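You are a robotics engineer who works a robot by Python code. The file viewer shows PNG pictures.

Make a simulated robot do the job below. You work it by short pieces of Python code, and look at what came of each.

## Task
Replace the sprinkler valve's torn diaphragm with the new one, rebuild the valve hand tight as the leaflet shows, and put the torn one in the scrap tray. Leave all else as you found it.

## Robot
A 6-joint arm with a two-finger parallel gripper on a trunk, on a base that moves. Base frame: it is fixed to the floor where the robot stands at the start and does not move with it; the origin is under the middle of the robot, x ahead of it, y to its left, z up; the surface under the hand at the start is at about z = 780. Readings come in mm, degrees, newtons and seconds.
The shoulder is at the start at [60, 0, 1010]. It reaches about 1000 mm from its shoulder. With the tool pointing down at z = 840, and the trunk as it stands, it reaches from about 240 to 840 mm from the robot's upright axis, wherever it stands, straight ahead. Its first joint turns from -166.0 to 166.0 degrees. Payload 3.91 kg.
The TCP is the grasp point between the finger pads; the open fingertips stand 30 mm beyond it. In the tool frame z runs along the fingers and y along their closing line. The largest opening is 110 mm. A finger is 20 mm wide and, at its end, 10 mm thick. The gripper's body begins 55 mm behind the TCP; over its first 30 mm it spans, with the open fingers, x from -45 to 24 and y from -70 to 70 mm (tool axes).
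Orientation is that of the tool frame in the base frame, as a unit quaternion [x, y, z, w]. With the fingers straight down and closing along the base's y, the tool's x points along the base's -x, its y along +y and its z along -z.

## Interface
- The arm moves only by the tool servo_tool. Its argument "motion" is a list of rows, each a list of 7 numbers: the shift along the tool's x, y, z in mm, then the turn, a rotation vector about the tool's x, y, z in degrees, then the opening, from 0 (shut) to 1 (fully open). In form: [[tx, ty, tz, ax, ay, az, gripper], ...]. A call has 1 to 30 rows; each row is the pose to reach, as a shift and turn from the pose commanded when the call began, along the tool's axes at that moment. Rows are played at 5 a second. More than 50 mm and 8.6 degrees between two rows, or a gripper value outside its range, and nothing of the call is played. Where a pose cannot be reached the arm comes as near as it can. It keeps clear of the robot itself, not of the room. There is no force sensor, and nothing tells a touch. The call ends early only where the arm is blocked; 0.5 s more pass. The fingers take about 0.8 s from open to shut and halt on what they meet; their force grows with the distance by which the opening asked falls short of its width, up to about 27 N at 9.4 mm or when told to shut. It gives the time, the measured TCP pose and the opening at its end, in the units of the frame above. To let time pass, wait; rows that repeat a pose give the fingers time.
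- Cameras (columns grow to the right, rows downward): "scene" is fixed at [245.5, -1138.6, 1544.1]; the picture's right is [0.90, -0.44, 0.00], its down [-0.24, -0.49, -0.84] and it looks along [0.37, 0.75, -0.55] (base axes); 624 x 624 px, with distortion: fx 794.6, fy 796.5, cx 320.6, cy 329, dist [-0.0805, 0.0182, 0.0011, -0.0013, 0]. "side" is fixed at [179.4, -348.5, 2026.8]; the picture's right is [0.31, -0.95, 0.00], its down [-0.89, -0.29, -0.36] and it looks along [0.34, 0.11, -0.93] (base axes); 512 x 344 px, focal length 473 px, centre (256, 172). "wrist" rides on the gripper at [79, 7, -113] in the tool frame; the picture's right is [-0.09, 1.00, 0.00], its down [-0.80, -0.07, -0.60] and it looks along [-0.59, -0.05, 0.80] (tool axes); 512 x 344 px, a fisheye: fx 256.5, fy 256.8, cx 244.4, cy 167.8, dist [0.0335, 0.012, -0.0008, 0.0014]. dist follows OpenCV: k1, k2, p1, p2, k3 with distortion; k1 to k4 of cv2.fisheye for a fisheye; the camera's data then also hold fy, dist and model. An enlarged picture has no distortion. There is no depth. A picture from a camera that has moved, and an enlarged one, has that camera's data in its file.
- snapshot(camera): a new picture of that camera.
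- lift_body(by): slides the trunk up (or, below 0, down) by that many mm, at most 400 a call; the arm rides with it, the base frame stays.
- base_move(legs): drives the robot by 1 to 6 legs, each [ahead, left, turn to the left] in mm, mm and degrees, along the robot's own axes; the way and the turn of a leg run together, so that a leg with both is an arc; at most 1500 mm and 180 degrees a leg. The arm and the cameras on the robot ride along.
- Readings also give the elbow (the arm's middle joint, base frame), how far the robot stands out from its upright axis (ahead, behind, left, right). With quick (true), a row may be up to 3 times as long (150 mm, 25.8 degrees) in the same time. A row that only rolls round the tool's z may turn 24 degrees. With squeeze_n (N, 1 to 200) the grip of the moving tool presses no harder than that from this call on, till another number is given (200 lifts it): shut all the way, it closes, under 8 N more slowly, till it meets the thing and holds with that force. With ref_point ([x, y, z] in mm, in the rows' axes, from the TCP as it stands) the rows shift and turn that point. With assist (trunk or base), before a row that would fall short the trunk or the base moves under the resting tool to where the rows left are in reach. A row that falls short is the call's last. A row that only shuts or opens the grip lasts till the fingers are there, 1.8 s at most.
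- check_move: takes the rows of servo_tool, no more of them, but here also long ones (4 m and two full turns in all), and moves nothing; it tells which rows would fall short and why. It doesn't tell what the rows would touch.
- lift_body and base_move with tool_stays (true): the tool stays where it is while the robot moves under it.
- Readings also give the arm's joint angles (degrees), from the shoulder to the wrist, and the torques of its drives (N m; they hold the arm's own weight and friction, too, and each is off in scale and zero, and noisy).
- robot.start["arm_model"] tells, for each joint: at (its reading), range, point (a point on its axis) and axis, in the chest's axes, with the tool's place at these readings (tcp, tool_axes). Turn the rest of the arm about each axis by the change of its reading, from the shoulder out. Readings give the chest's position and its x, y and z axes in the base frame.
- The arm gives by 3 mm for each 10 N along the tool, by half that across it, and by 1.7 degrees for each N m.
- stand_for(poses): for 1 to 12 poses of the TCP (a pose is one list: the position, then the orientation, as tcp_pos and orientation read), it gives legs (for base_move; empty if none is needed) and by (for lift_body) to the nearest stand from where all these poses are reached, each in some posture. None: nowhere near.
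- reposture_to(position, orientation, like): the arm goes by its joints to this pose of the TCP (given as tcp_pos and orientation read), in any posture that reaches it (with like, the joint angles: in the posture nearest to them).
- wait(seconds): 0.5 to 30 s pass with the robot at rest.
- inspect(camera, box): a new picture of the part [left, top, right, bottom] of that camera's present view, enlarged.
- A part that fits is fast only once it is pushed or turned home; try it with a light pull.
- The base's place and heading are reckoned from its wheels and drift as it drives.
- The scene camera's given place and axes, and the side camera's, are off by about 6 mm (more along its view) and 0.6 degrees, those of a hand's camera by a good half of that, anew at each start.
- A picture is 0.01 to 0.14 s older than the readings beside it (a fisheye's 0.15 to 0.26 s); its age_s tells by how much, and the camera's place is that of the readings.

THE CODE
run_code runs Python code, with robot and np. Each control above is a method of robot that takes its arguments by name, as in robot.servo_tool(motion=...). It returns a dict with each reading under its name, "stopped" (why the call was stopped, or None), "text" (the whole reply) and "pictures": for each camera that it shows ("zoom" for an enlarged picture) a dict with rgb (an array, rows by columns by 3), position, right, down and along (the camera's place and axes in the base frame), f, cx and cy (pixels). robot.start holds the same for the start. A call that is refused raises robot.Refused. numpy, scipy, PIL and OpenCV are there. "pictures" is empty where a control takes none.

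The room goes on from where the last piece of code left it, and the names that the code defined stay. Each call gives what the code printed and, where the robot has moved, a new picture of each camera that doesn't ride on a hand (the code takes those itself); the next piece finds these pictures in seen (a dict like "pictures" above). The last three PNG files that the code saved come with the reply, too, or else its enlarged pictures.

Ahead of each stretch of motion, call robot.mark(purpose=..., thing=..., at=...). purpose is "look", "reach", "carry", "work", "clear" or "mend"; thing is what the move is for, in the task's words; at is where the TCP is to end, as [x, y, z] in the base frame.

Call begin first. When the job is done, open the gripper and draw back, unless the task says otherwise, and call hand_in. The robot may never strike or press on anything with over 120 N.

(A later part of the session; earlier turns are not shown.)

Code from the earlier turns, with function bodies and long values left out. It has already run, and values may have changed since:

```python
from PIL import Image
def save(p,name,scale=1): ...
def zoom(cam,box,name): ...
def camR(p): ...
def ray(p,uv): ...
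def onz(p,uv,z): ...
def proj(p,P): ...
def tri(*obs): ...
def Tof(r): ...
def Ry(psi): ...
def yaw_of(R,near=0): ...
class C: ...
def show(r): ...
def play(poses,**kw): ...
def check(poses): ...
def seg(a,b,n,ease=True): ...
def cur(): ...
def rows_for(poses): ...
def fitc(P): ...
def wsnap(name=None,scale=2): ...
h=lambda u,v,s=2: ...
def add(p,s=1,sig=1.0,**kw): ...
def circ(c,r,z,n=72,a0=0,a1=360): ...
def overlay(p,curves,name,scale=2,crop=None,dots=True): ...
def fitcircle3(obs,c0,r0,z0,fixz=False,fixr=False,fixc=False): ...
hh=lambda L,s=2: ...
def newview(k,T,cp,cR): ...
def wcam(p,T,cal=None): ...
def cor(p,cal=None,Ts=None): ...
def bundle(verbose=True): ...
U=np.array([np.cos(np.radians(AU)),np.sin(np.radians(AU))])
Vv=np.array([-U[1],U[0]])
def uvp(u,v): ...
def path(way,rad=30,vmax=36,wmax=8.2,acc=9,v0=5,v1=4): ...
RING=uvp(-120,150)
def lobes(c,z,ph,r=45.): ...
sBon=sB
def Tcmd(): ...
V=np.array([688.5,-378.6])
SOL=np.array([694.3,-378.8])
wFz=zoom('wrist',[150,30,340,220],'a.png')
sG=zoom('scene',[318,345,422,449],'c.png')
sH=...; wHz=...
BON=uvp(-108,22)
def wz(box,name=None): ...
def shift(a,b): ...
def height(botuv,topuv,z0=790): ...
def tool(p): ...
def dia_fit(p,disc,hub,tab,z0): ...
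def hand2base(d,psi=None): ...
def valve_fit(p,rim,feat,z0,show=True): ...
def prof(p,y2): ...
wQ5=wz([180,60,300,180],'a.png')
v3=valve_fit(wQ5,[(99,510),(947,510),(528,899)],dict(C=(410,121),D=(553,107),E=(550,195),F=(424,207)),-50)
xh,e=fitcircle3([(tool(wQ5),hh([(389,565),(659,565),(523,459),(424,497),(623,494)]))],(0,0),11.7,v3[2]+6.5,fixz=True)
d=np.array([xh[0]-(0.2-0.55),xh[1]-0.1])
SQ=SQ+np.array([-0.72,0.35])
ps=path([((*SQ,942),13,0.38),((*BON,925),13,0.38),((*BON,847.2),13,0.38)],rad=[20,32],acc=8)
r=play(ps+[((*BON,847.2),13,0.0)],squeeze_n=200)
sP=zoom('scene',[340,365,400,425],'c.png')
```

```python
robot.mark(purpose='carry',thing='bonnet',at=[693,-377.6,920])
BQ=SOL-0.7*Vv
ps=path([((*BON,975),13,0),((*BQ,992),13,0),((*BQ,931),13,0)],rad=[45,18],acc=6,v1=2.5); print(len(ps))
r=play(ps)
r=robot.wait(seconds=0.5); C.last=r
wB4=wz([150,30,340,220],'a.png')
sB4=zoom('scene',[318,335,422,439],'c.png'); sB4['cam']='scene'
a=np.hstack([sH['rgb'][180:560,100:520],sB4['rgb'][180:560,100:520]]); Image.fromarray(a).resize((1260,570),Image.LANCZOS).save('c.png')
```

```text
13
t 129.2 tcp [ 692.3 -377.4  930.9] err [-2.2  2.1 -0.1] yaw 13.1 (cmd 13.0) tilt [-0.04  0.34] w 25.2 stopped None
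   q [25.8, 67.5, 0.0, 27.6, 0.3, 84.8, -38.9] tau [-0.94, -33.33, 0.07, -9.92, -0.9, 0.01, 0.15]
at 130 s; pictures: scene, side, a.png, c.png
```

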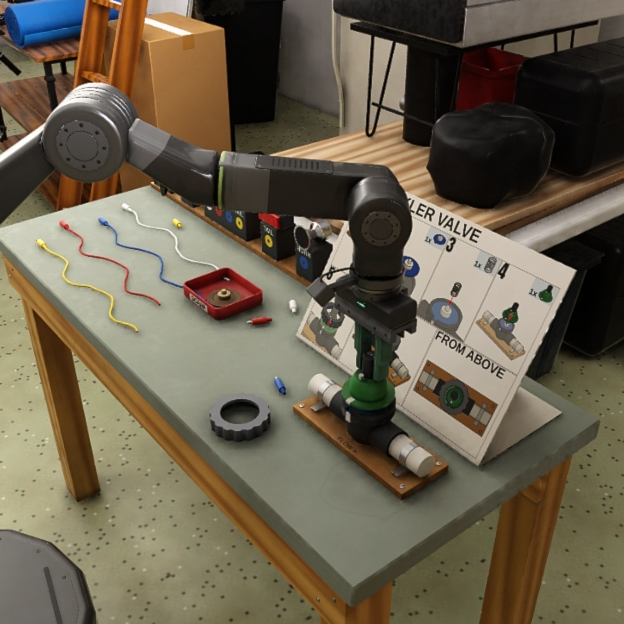

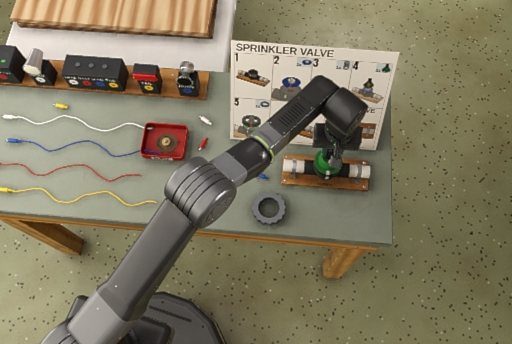

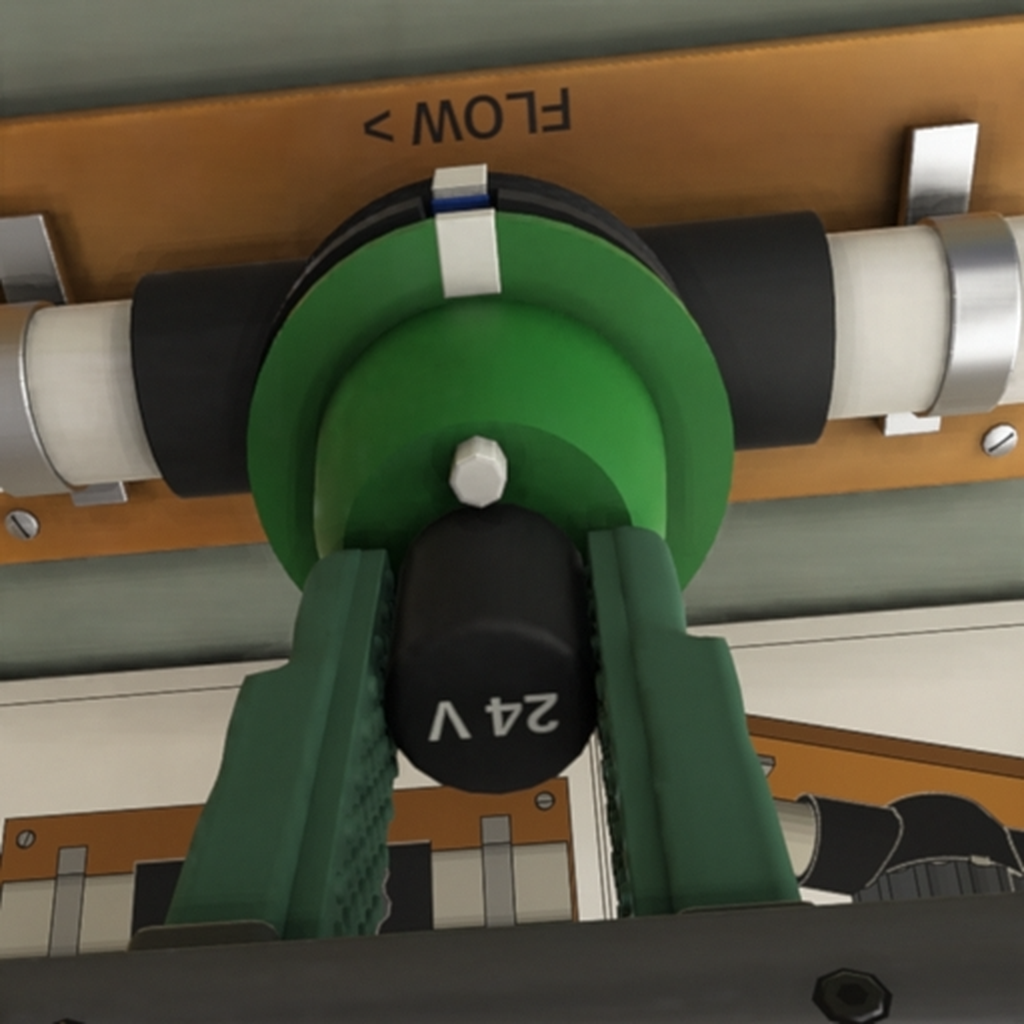

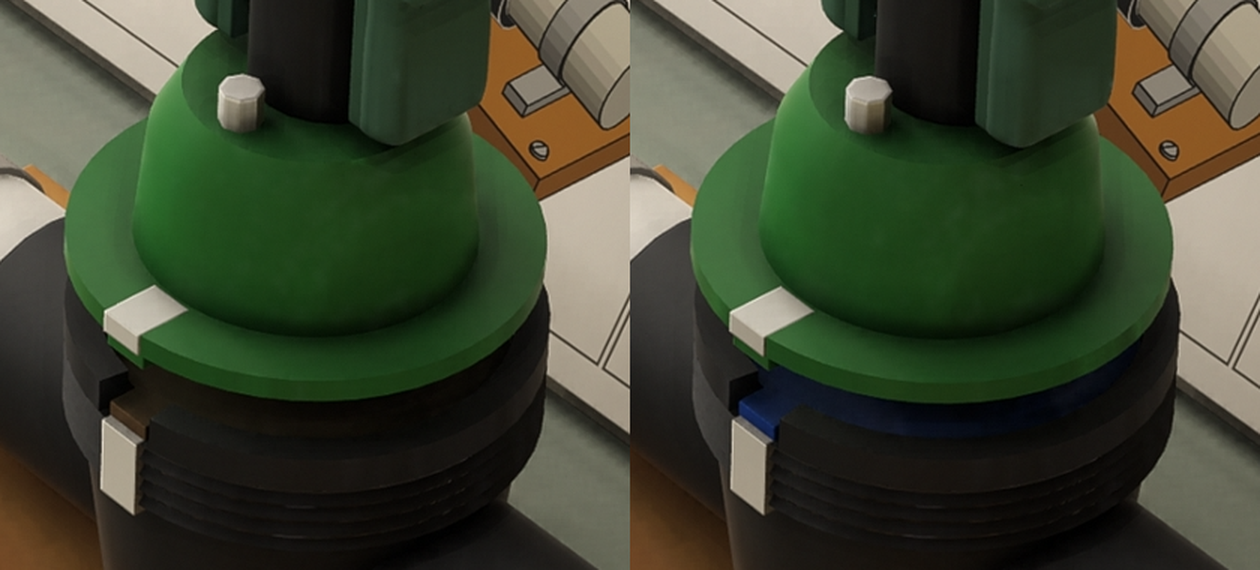

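```python
def rel(p,FL,FR,flange,zs,zf):
    q=cor(tool(p)); S=onz(q,hh([FL,FR]),zs); m=S.mean(0); d=S[0]-S[1]
    x,e=fitcircle3([(tool(p),hh(flange))],(0,0),37.3,zf,fixz=True)
    print('screw mid',m,'len %.1f ang %.2f'%(np.linalg.norm(d),np.degrees(np.arctan2(-d[0],d[1]))),'flange',x,'flange-valve v: %.2f'%(x[1]-m[1]))
rel(wFz,(1016,457),(8,544),[(245,440),(732,440),(380,232),(600,240),(300,588),(685,585)],-127.5,-60.5)
rel(wHz,(1002,441),(20,527),[(245,440),(732,440),(380,232),(600,240),(300,588),(685,585)],-135.5,-60.5)
rel(wB4,(999,439),(22,523),[(247,440),(734,440),(382,233),(602,241),(302,588),(687,585)],-137.5,-60.5)
def edges(p,y0,y1):
    g=p['rgb'].astype(float); m=(g[...,1]>g[...,0]*1.25+5)&(g[...,1]>g[...,2]*1.25+5); xs=np.where(m[y0:y1,100:520].any(0))[0]+100; return xs.min(),xs.max(),(xs.min()+xs.max())/2
print('orig',edges(sBon,280,360),'gripped',edges(sG,280,360),'lifted',edges(sH,310,380),'now',edges(sB4,310,380))
```

```text
screw mid [  29.84   -2.11 -127.5 ] len 217.9 ang 0.13 flange [ -5.89  -0.37  37.1  -60.5 ] flange-valve v: 1.74
screw mid [  29.57   -2.22 -135.5 ] len 217.5 ang 0.16 flange [ -5.89  -0.37  37.1  -60.5 ] flange-valve v: 1.85
screw mid [  29.73   -2.28 -137.5 ] len 217.7 ang 0.06 flange [ -5.78  -0.07  37.07 -60.5 ] flange-valve v: 2.21
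orig (np.int64(145), np.int64(464), np.float64(304.5)) gripped (np.int64(144), np.int64(463), np.float64(303.5)) lifted (np.int64(143), np.int64(463), np.float64(303.0)) now (np.int64(141), np.int64(460), np.float64(300.5))
at 130 s; pictures: none, as the robot has not moved
```

```python
BQ=BQ-0.8*Vv+0.4*U
r=play([((*BQ,929),12.9,0),((*BQ,926.5),12.9,0),((*BQ,924.3),12.9,0),((*BQ,922.6),12.9,0)])
if r['joint torques'][1]<-32:
    robot.mark(purpose='work',thing='bonnet (press home)',at=[693,-377.6,920])
    r=play([((*BQ,920.8),12.9,0),((*BQ,919.0),12.9,0)])
wB5=wz([150,30,340,220],'a.png')
sB5=zoom('scene',[318,345,422,449],'c.png'); sB5['cam']='scene'
a=np.hstack([sBon['rgb'][140:520,100:520],sB5['rgb'][140:520,100:520]]); Image.fromarray(a).resize((1260,570),Image.LANCZOS).save('c.png')
```

```text
t 130.9 tcp [ 694.8 -378.3  921.7] err [-0.2  1.9 -0.9] yaw 13.1 (cmd 12.9) tilt [-0.04  0.34] w 25.2 stopped None
   q [25.8, 68.2, 0.0, 27.8, 0.3, 84.0, -38.9] tau [-0.97, -33.78, 0.24, -10.57, -0.97, 0.1, 0.14]
t 131.4 tcp [ 693.6 -379.2  920.7] err [-1.4  1.   1.7] yaw 13.1 (cmd 12.9) tilt [-0.04  0.34] w 25.2 stopped None
   q [25.9, 68.4, 0.0, 27.5, 0.3, 84.1, -39.0] tau [0.29, -31.59, 0.0, -9.61, -0.88, -0.35, 0.03]
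at 131 s; pictures: scene, side, a.png, c.png
```

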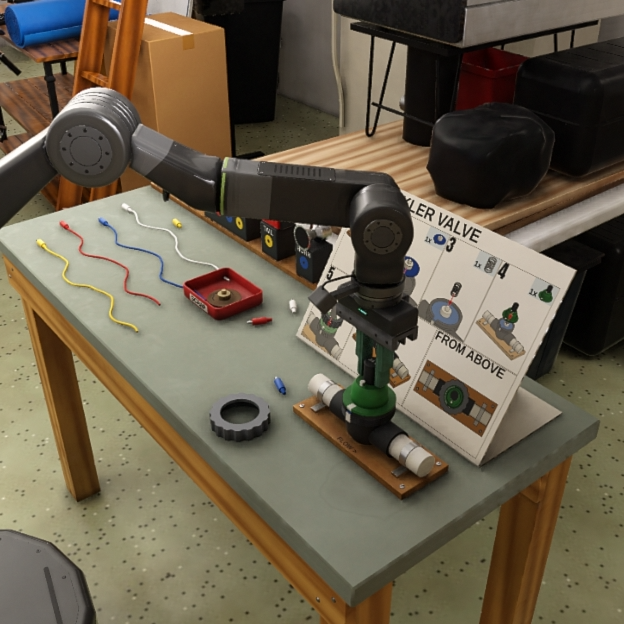

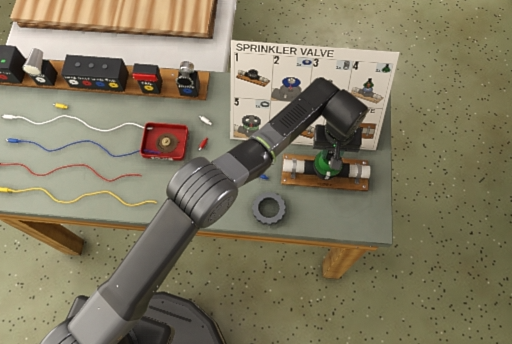

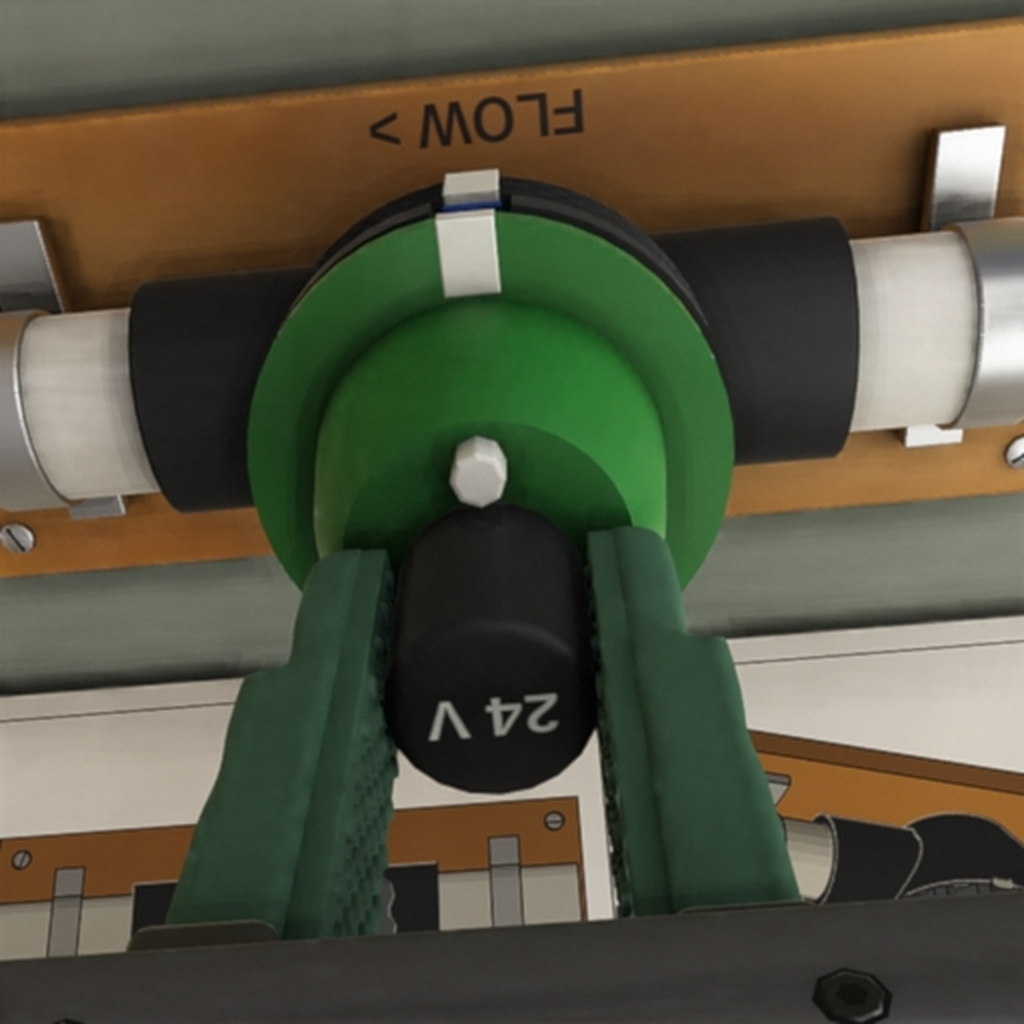

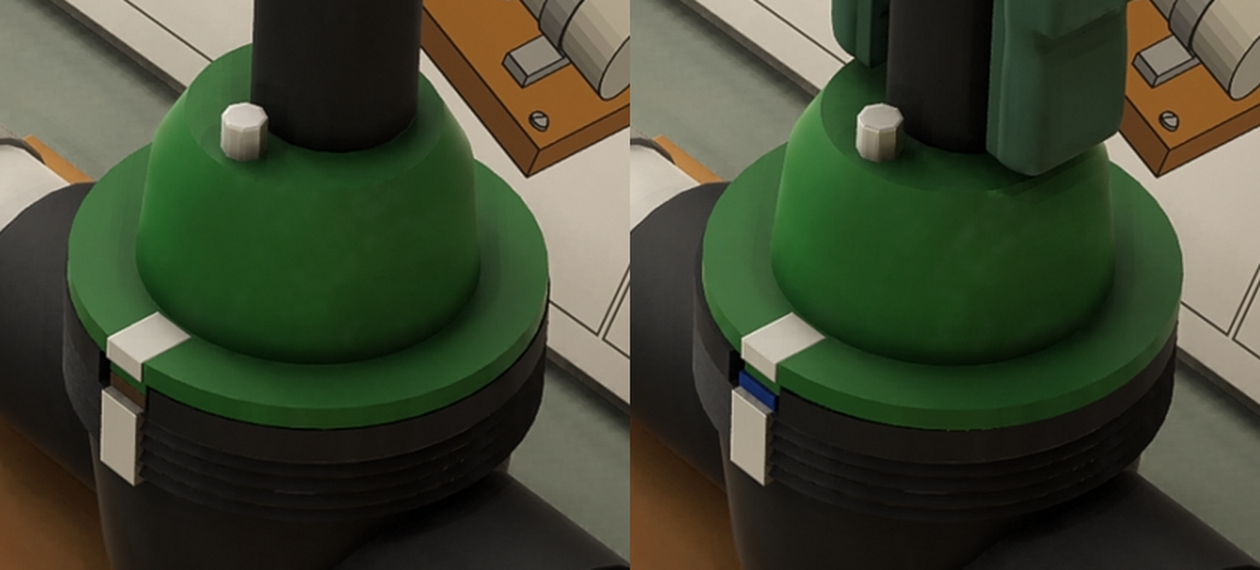

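```python
BQ=BQ+np.array([-0.5,0.45])
r=play([((*BQ,920.3),12.9,0),((*BQ,918.2),12.9,0)])
robot.mark(purpose='clear',thing='bonnet',at=[693,-377.6,965])
r=play([((*BQ,920.0),12.9,0),((*BQ,920.0),12.9,0.42)])
robot.mark(purpose='reach',thing='valve ring',at=[538,-260,811])
RG=RING+hand2base((-1.2,0),60)   # ring lay 1.2 mm towards the camera side when set down
ps=path([((*BQ,978),12.9,0.45),((*RG,915),58,0.96),((*RG,845),60,0.96)],rad=[22,40],acc=9); print(len(ps))
r=play(ps)
r=robot.wait(seconds=0.5); C.last=r
wR=wz([150,20,340,210],'a.png')
c0=Tcmd()[0]
overlay(wR,[circ(c0,29.2,800.8),lobes(c0,800.8,60+90+11.25)],'a.png',2)
sB5=zoom('scene',[318,345,422,449],'c.png'); sB5['cam']='scene'
a=np.hstack([sBon['rgb'][40:520,100:520],sB5['rgb'][40:520,100:520]]); Image.fromarray(a).resize((1260,720),Image.LANCZOS).save('c.png')
```

```text
t 132.0 tcp [ 694.3 -377.8  919.6] err [-0.2  1.9  1.4] yaw 13.2 (cmd 12.9) tilt [0.3  0.38] w 25.2 stopped None
   q [25.9, 68.1, 0.0, 28.1, 0.3, 83.5, -39.1] tau [0.52, -31.0, 0.26, -8.38, -1.12, 0.39, 0.11]
t 132.9 tcp [ 693.8 -378.8  922. ] err [-0.7  0.9  2. ] yaw 12.6 (cmd 12.9) tilt [0.09 0.24] w 46.1 stopped None
   q [25.9, 68.0, 0.0, 28.2, 0.3, 83.6, -38.6] tau [-1.03, -32.21, 0.36, -10.24, -0.92, 0.09, 0.13]
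12
t 135.7 tcp [ 538.2 -260.3  845.6] err [-0.4  2.1  0.6] yaw 59.7 (cmd 60.0) tilt [-0.21  0.14] w 105.1 stopped None
   q [21.8, 50.2, 0.0, 80.4, 0.2, 49.5, -81.5] tau [-0.15, -25.26, 0.12, -6.75, -0.6, 0.01, 0.14]
at 136 s; pictures: scene, side, a.png, c.png
```

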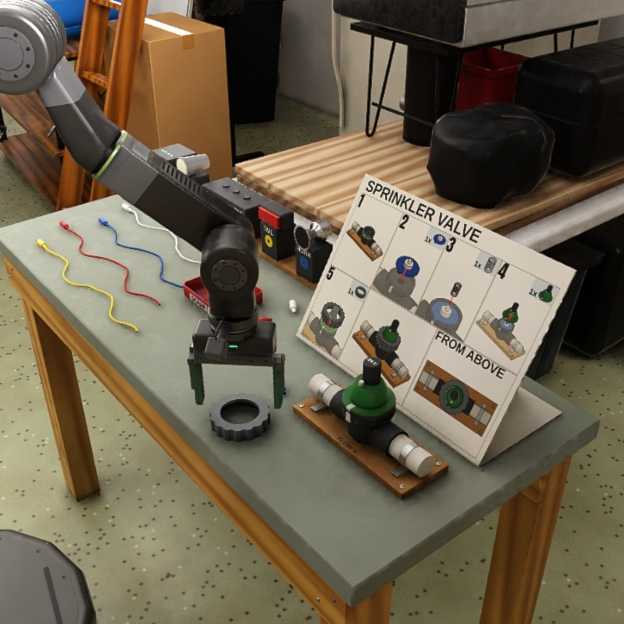

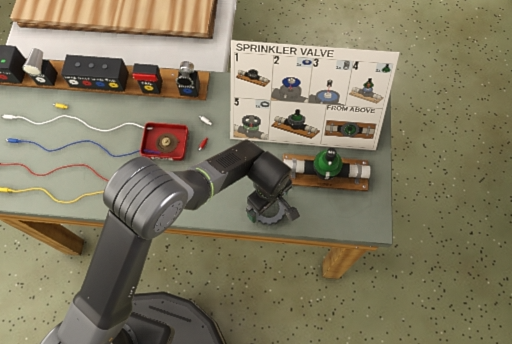

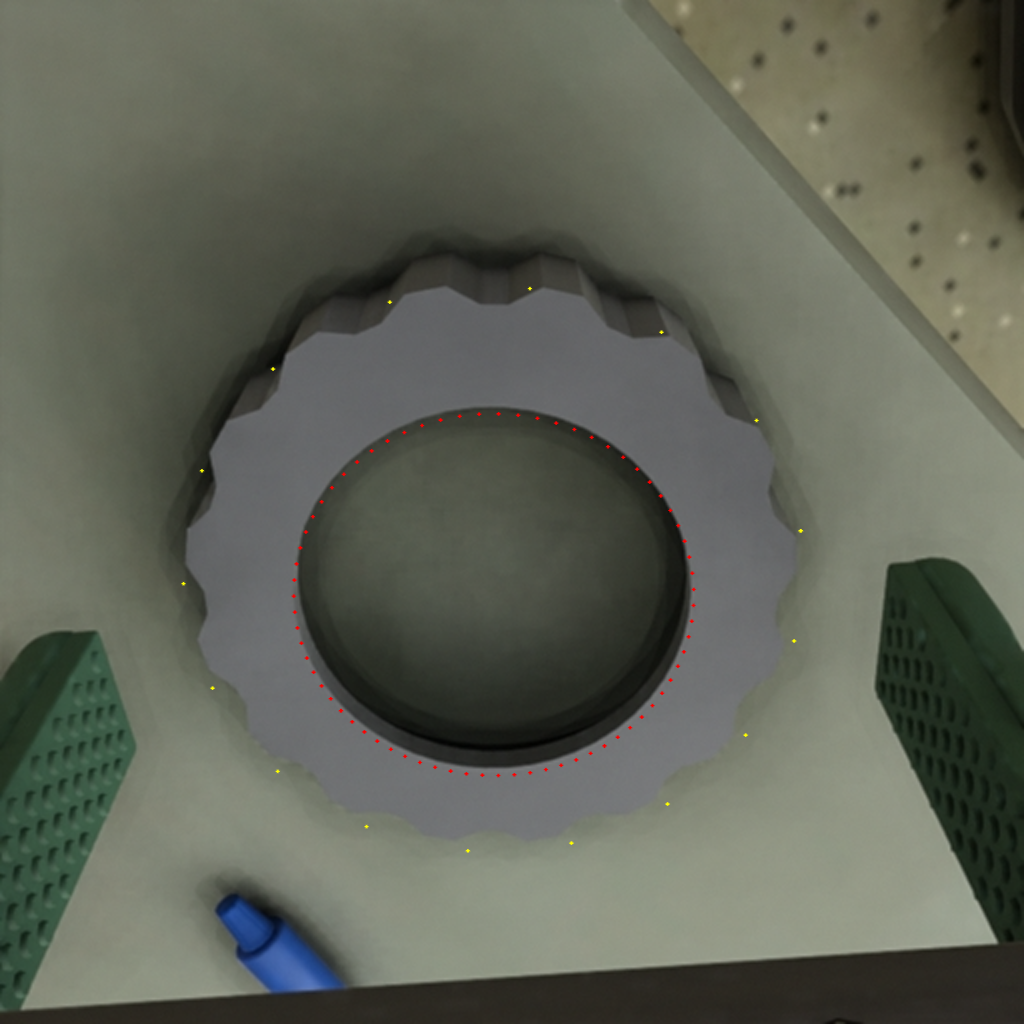

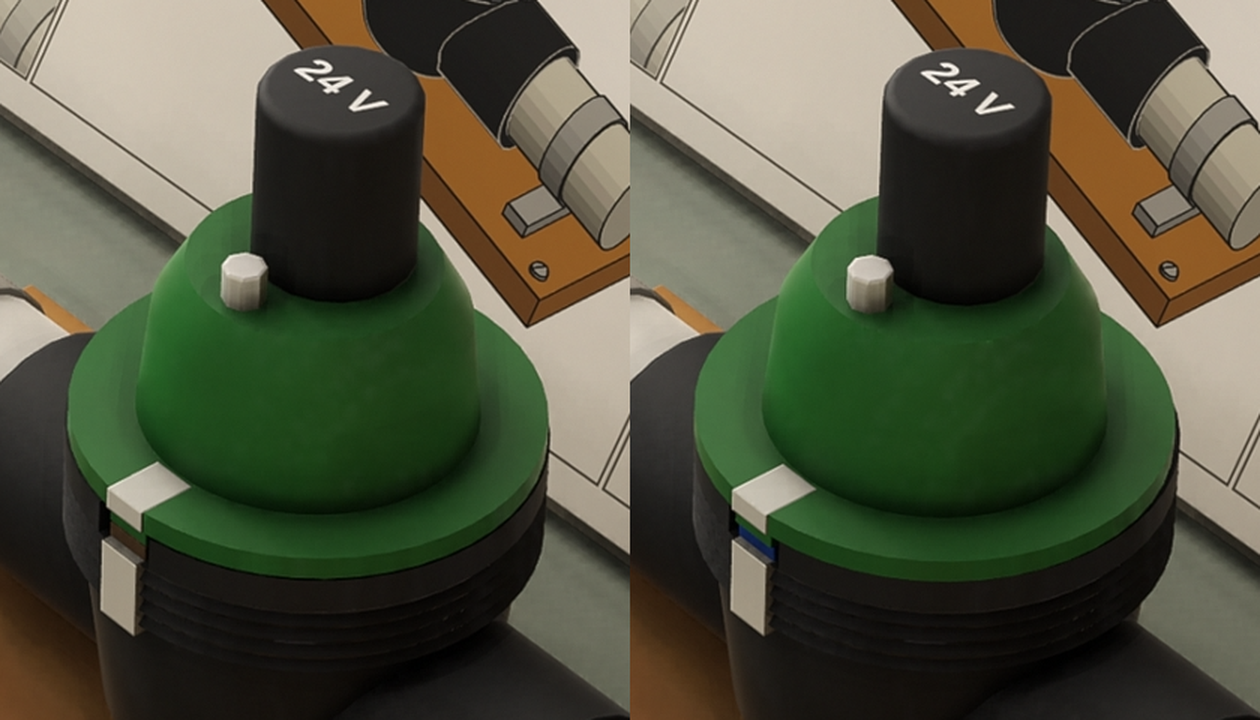

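```python
xr,e=fitcircle3([(tool(wR),hh([(297,580),(692,580),(494,406),(494,768),(352,457),(636,457),(360,716),(632,716)]))],(0,0),29.2,-44,fixr=True); print(xr,e)
xr2,e=fitcircle3([(tool(wR),hh([(297,580),(692,580),(494,406),(494,768),(352,457),(636,457),(360,716),(632,716)]))],(0,0),29.2,-44.2,fixz=True); print(xr2,e)
RG2=RG+hand2base((xr2[0]+0.3,xr2[1]-0.15))
r=play(seg(cur(),((*RG2,812.3),54.5,0.93),4)+[((*RG2,812.3),54.5,0.0)])
wR3=wz([90,0,400,220],'a.png')
overlay(tool(wR3),[circ((0,0),29.2,-11.5),lobes((0,0),-11.5,11.25)],'a.png',2)
```

```text
[ -0.65   0.13  29.2  -45.44] 0.16519074747748017
[ -1.27   0.2   28.97 -44.2 ] 0.16389670299615028
t 138.2 tcp [ 538.7 -261.7  812. ] err [ 0.6  1.5 -0.3] yaw 54.4 (cmd 54.5) tilt [0.31 0.16] w 88.8 stopped None
   q [21.9, 53.5, 0.0, 80.8, 0.3, 45.4, -76.6] tau [-0.48, -24.97, -0.21, -6.68, -0.61, 0.05, 0.1]
at 138 s; pictures: scene, side, a.png
```

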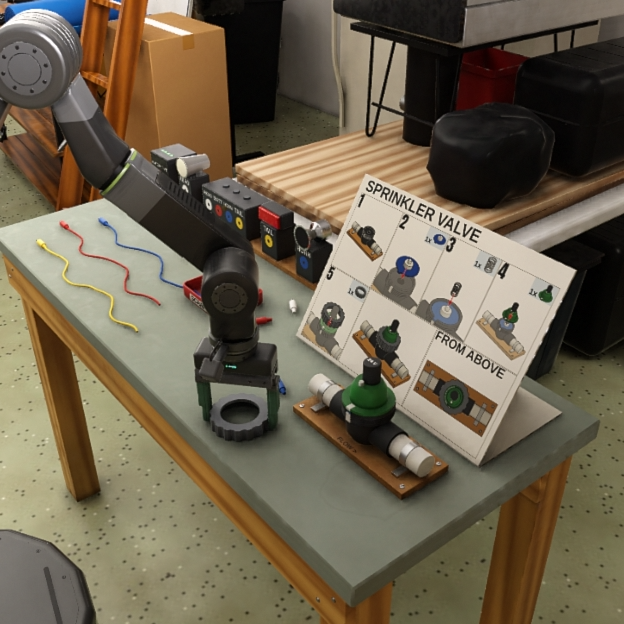

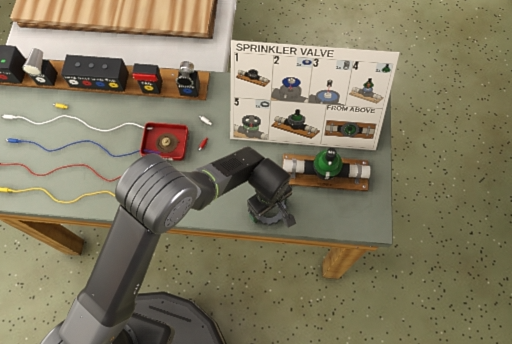

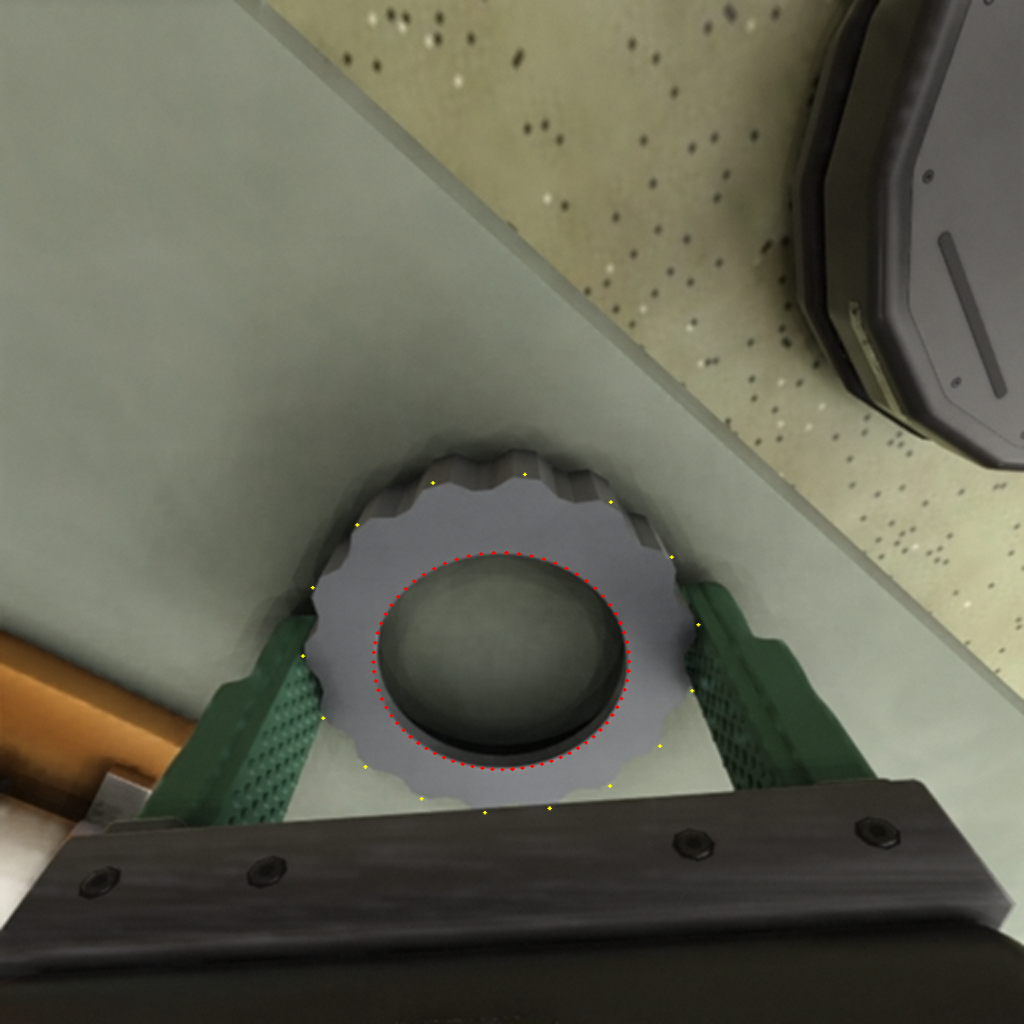

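```python
robot.mark(purpose='carry',thing='valve ring',at=[*V,884])
XY=np.array([689.6,-380.3])
ps=path([((*RG2,972),60,0),((*XY,990),138.5,0),((*XY,898),138.5,0)],rad=[60,22],acc=7,v1=3); print(len(ps))
r=play(ps)
r=robot.wait(seconds=0.5); C.last=r
wR4=wz([150,30,340,220],'a.png')
s9=zoom('scene',[318,335,422,439],'c.png'); s9['cam']='scene'
overlay(s9,[circ(V,29.2,885.7),lobes(V,885.7,138.5+90+11.25),circ(V,37.3,859.6)],'c.png',1.6)
d9=zoom('side',[296,135,362,193],'b.png'); d9['cam']='side'
overlay(d9,[circ(V,29.2,885.7),lobes(V,885.7,138.5+90+11.25),circ(V,37.3,859.6)],'b.png',2)
```

```text
20
t 142.6 tcp [ 690.4 -378.5  897.3] err [ 0.8  1.8 -0.7] yaw 138.8 (cmd 138.5) tilt [0.15 0.07] w 88.8 stopped None
   q [25.9, 68.7, 0.0, 30.7, 0.1, 80.4, -164.6] tau [-0.92, -32.94, 0.51, -10.17, -0.9, 0.06, 0.16]
at 143 s; pictures: scene, side, a.png, c.png, b.png
```

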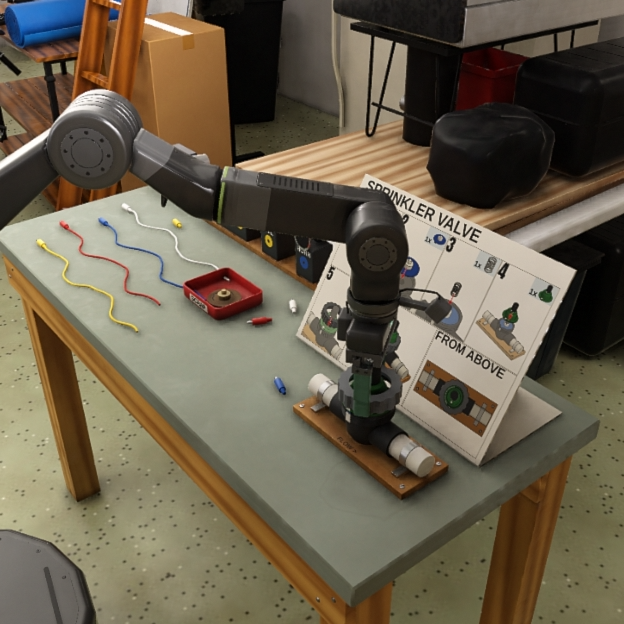

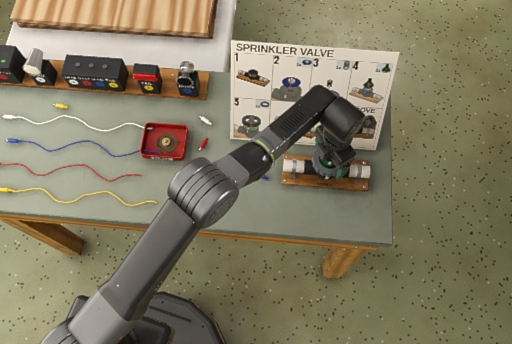

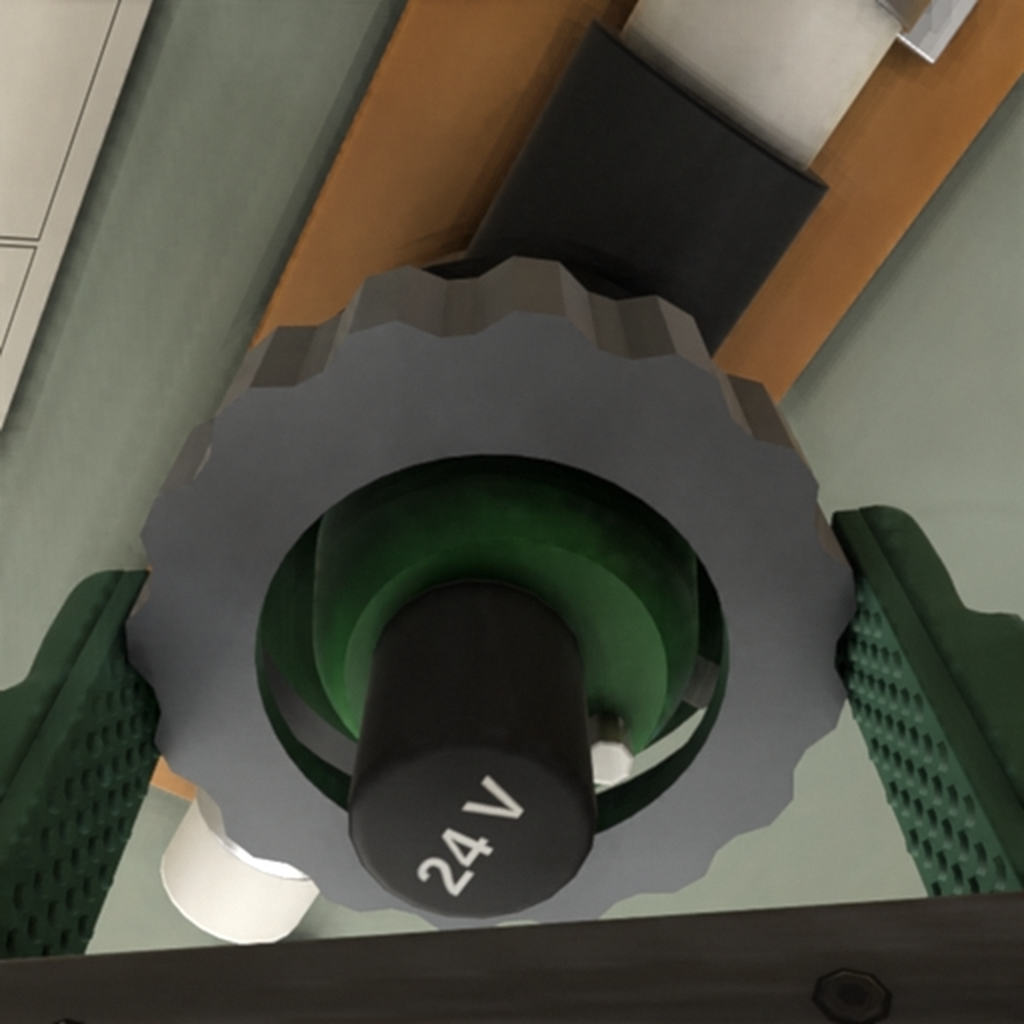

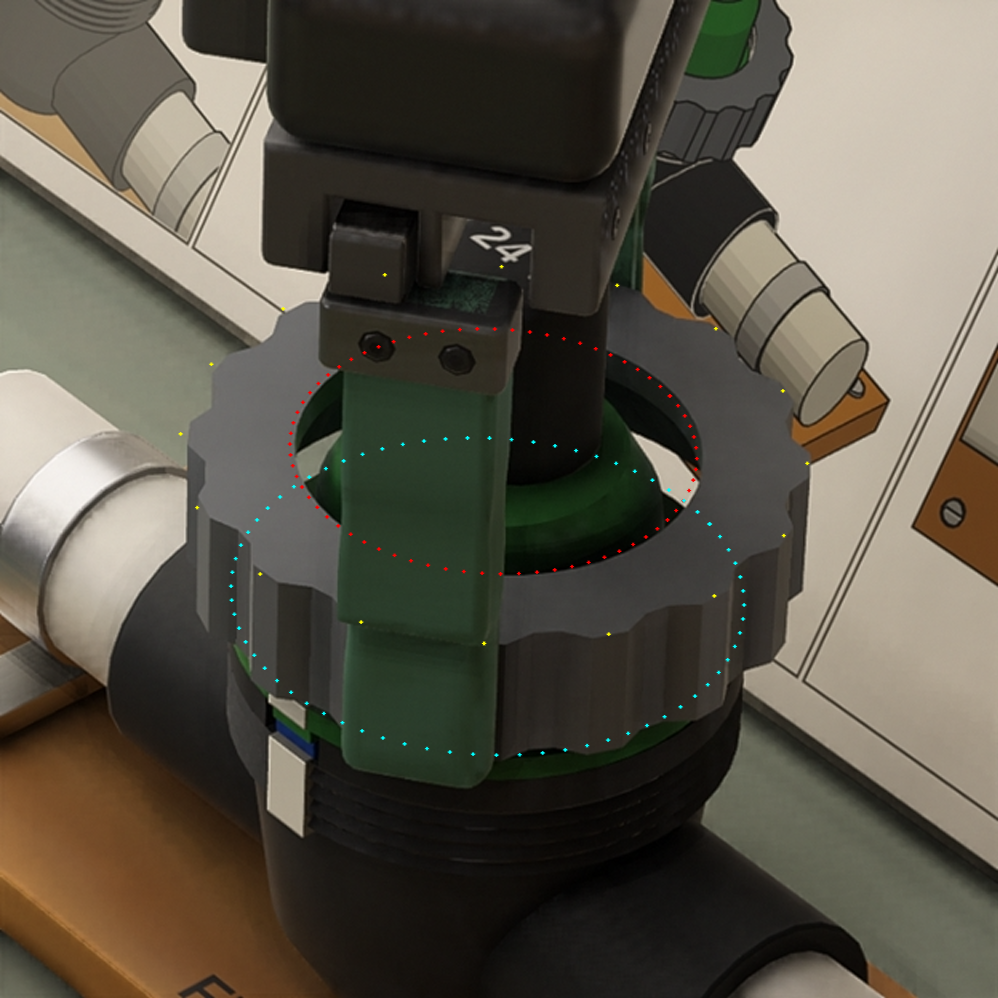

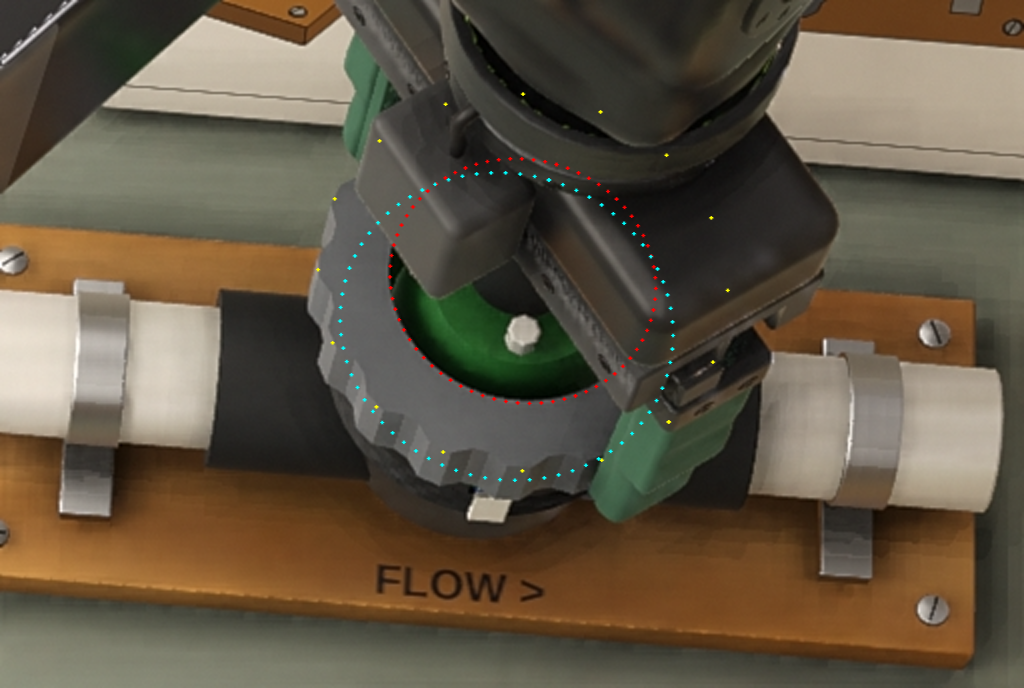

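```python
XY=XY+[-0.6,0.2]
r=play([((*XY,z),138.5,0) for z in (896,893.5,891,888.5,886.3)])
if r['joint torques'][1]<-31.5:
    r=play([((*XY,z),138.5,0) for z in (884.6,883.2)])
s9=zoom('scene',[318,345,422,449],'c.png'); s9['cam']='scene'
overlay(s9,[circ(V,29.2,872.4),lobes(V,872.4,138.5+90+11.25)],'c.png',1.6)
```

```text
t 144.3 tcp [ 688.9 -377.6  886. ] err [-0.1  2.5 -0.3] yaw 138.8 (cmd 138.5) tilt [0.15 0.07] w 88.8 stopped None
   q [25.9, 69.0, 0.0, 31.9, 0.1, 78.9, -164.6] tau [-0.86, -32.95, -0.07, -9.83, -0.9, -0.06, 0.15]
t 145.0 tcp [ 689.7 -377.9  884.7] err [0.7 2.2 1.5] yaw 138.7 (cmd 138.5) tilt [ 0.21 -0.08] w 88.8 stopped None
   q [25.9, 69.2, 0.0, 31.9, 0.0, 78.5, -164.6] tau [-1.57, -30.94, 0.28, -8.5, -0.64, 0.69, 0.14]
at 145 s; pictures: scene, side, c.png
```

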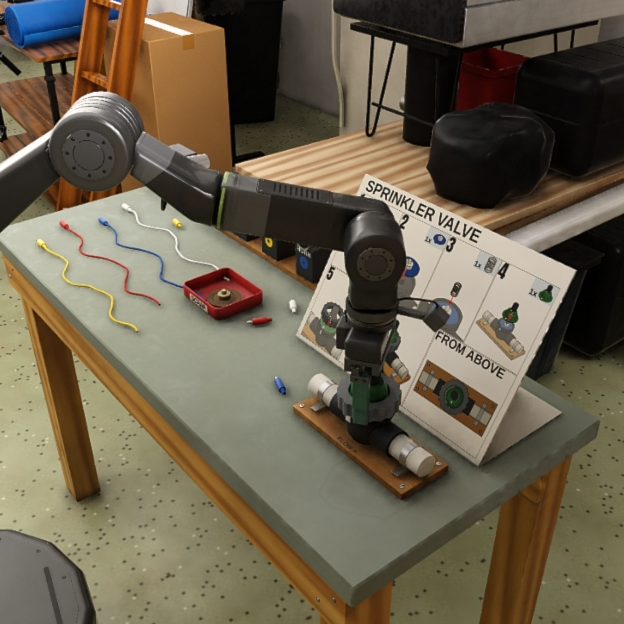

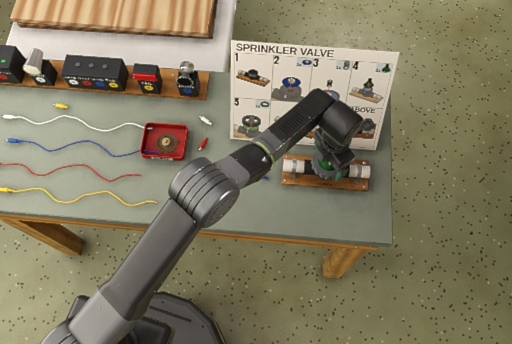

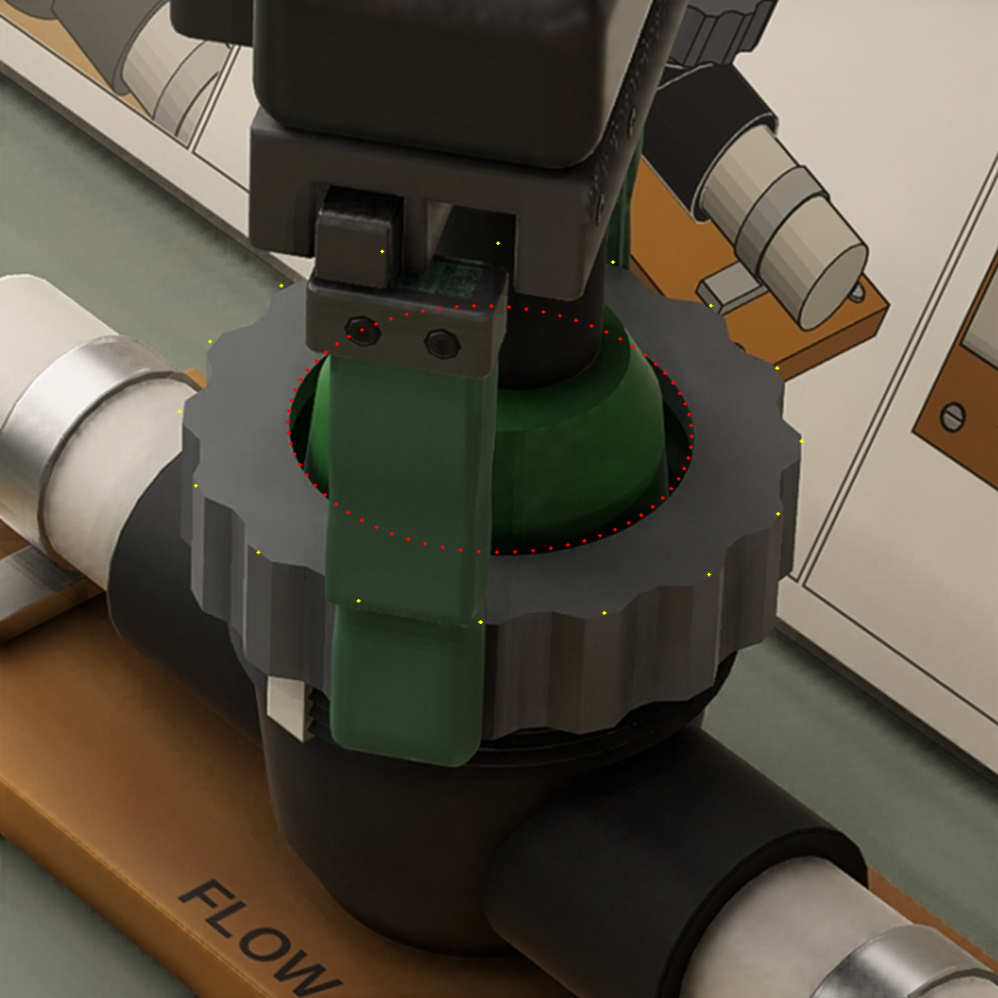

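```python
robot.mark(purpose='work',thing='valve ring (screw on)',at=[*V,877])
XY=np.array([689.3,-380.2])
r=play(seg(cur(),((*XY,882.8),78.5,0),7))
if abs(r['joint torques'][6])<0.6:
    r=play(seg(cur(),((*XY,880.9),-186.5,0),19))
s9=zoom('scene',[318,345,422,449],'c.png'); s9['cam']='scene'
overlay(s9,[circ(V,29.2,872.4),circ(V,29.2,869.7),circ(V,29.2,865)],'c.png',1.6)
wR5=wz([150,30,340,220],'a.png')
```

```text
t 146.8 tcp [ 688.8 -377.7  884. ] err [-0.5  2.5  1.2] yaw 78.6 (cmd 78.5) tilt [ 0.16 -0.02] w 88.8 stopped None
   q [25.9, 69.3, 0.0, 31.7, 0.0, 78.7, -104.4] tau [0.46, -30.62, 0.05, -8.0, -0.81, 0.55, 0.12]
t 150.9 tcp [ 690.1 -378.8  882. ] err [0.8 1.4 1.1] yaw -186.4 (cmd -186.5) tilt [0.01 0.23] w 88.8 stopped None
   q [26.0, 69.6, 0.0, 31.6, 0.1, 78.8, 160.4] tau [-2.01, -32.49, 0.0, -9.68, -0.32, -0.09, 0.18]
at 151 s; pictures: scene, side, c.png, a.png
```

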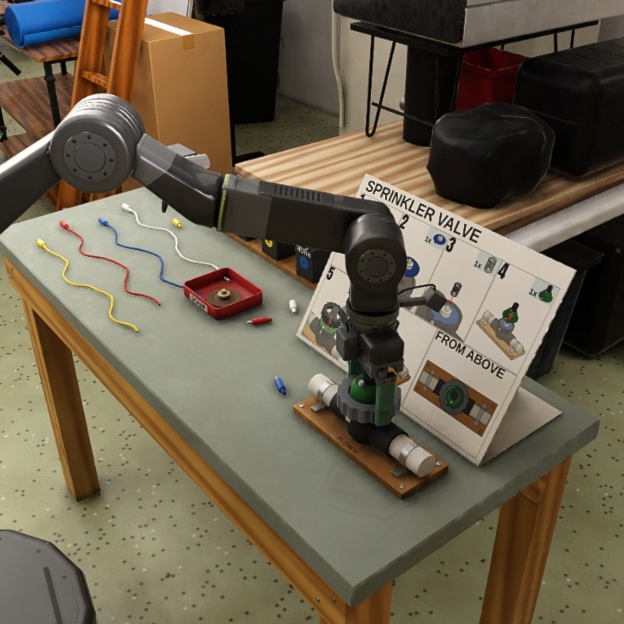

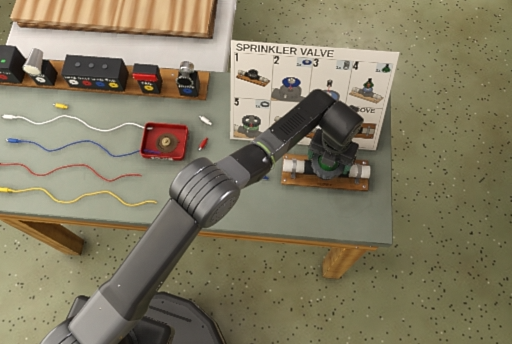

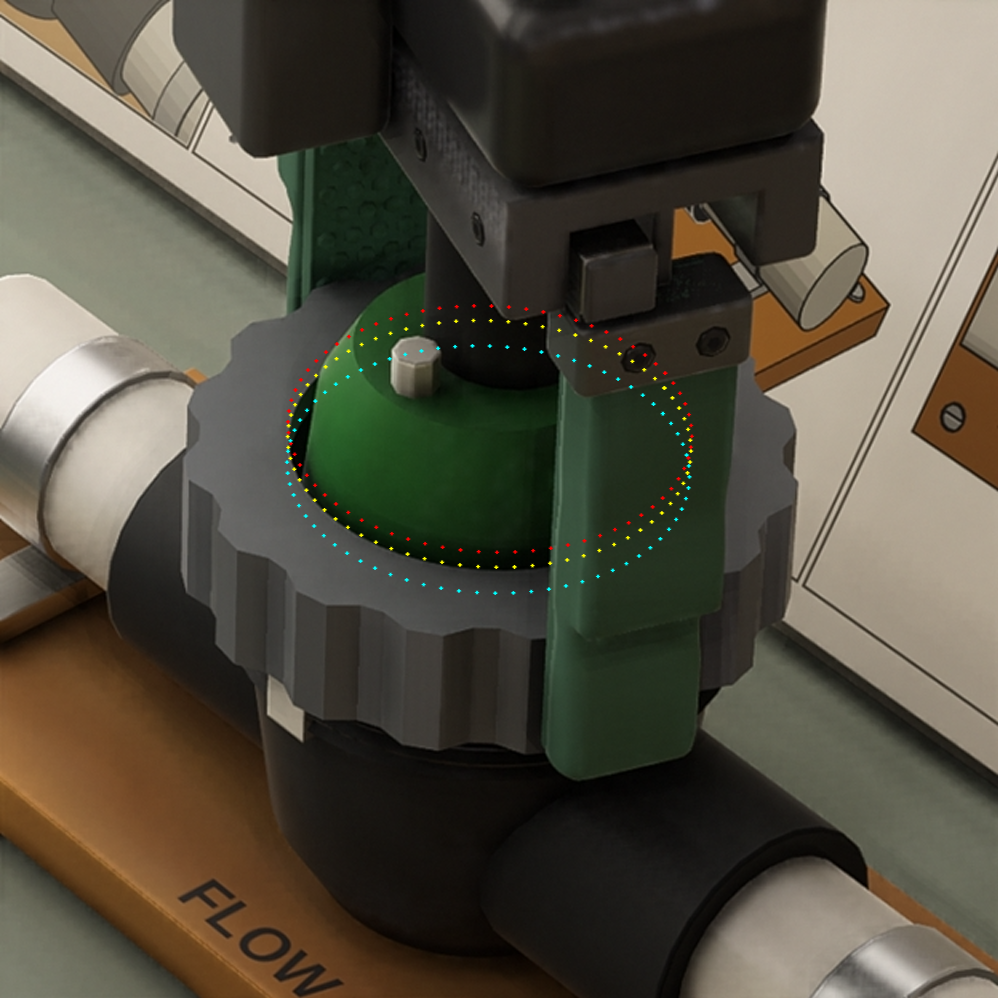

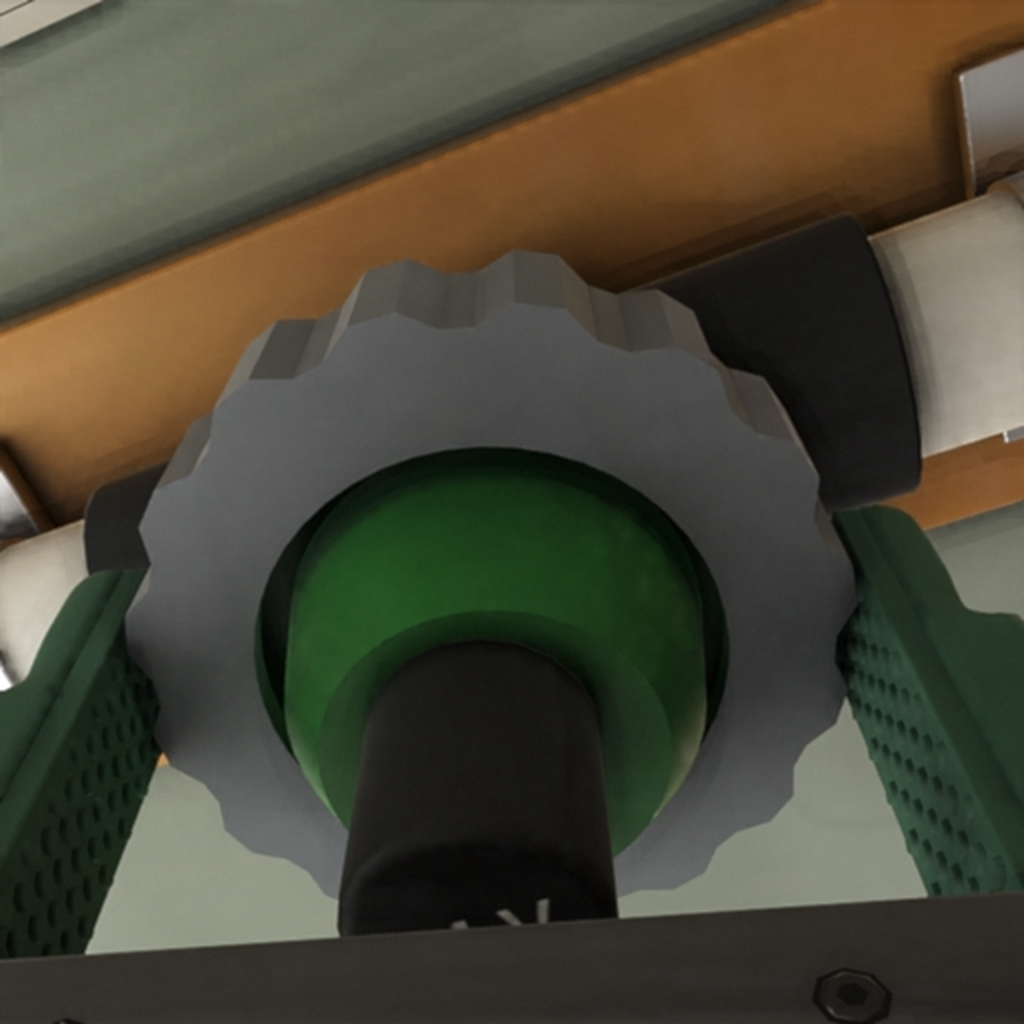

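```python
def rewind(z):
    ps=[((*XY,C.p[2]),C.psi,0.96)]
    ps+=seg(ps[-1],((*XY,z),C.psi+315,0.96),17)
    ps+=[((*XY,z),C.psi+315,0.0)]
    return play(ps)
r=rewind(880.8)
if r['gripper_width']<90.5 and not r['stopped']:
    r=play(seg(cur(),((*XY,878.2),-186.5,0),22))
s9=zoom('scene',[318,345,422,449],'c.png'); s9['cam']='scene'
overlay(s9,[circ(V,29.2,869.3),circ(V,29.2,864.6)],'c.png',1.6)
if abs(r['joint torques'][6])<0.5 and not r['stopped']:
    r=rewind(878.2)
wR5=wz([150,30,340,220],'a.png')
```

```text
t 156.3 tcp [ 688.8 -379.   879.7] err [-0.5  1.2 -1.1] yaw 128.6 (cmd 128.5) tilt [0.15 0.31] w 88.8 stopped None
   q [26.0, 69.7, 0.0, 31.4, 0.2, 78.9, -154.6] tau [-0.09, -34.39, -0.14, -9.55, -0.94, 0.56, 0.12]
t 161.1 tcp [ 689.7 -378.6  878. ] err [ 0.4  1.6 -0.2] yaw -186.5 (cmd -186.5) tilt [0.01 0.11] w 88.8 stopped None
   q [26.0, 69.8, 0.0, 31.6, 0.1, 78.5, 160.4] tau [0.52, -32.0, 0.24, -9.01, -0.72, 1.13, -0.05]
t 166.8 tcp [ 688.4 -378.5  878. ] err [-0.9  1.7 -0.2] yaw 128.5 (cmd 128.5) tilt [-0.05  0.15] w 88.1 stopped None
   q [26.0, 69.7, 0.0, 31.8, 0.2, 78.5, -154.5] tau [1.17, -32.64, 0.12, -9.9, -1.07, -0.11, 0.17]
at 167 s; pictures: scene, side, c.png, a.png
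```

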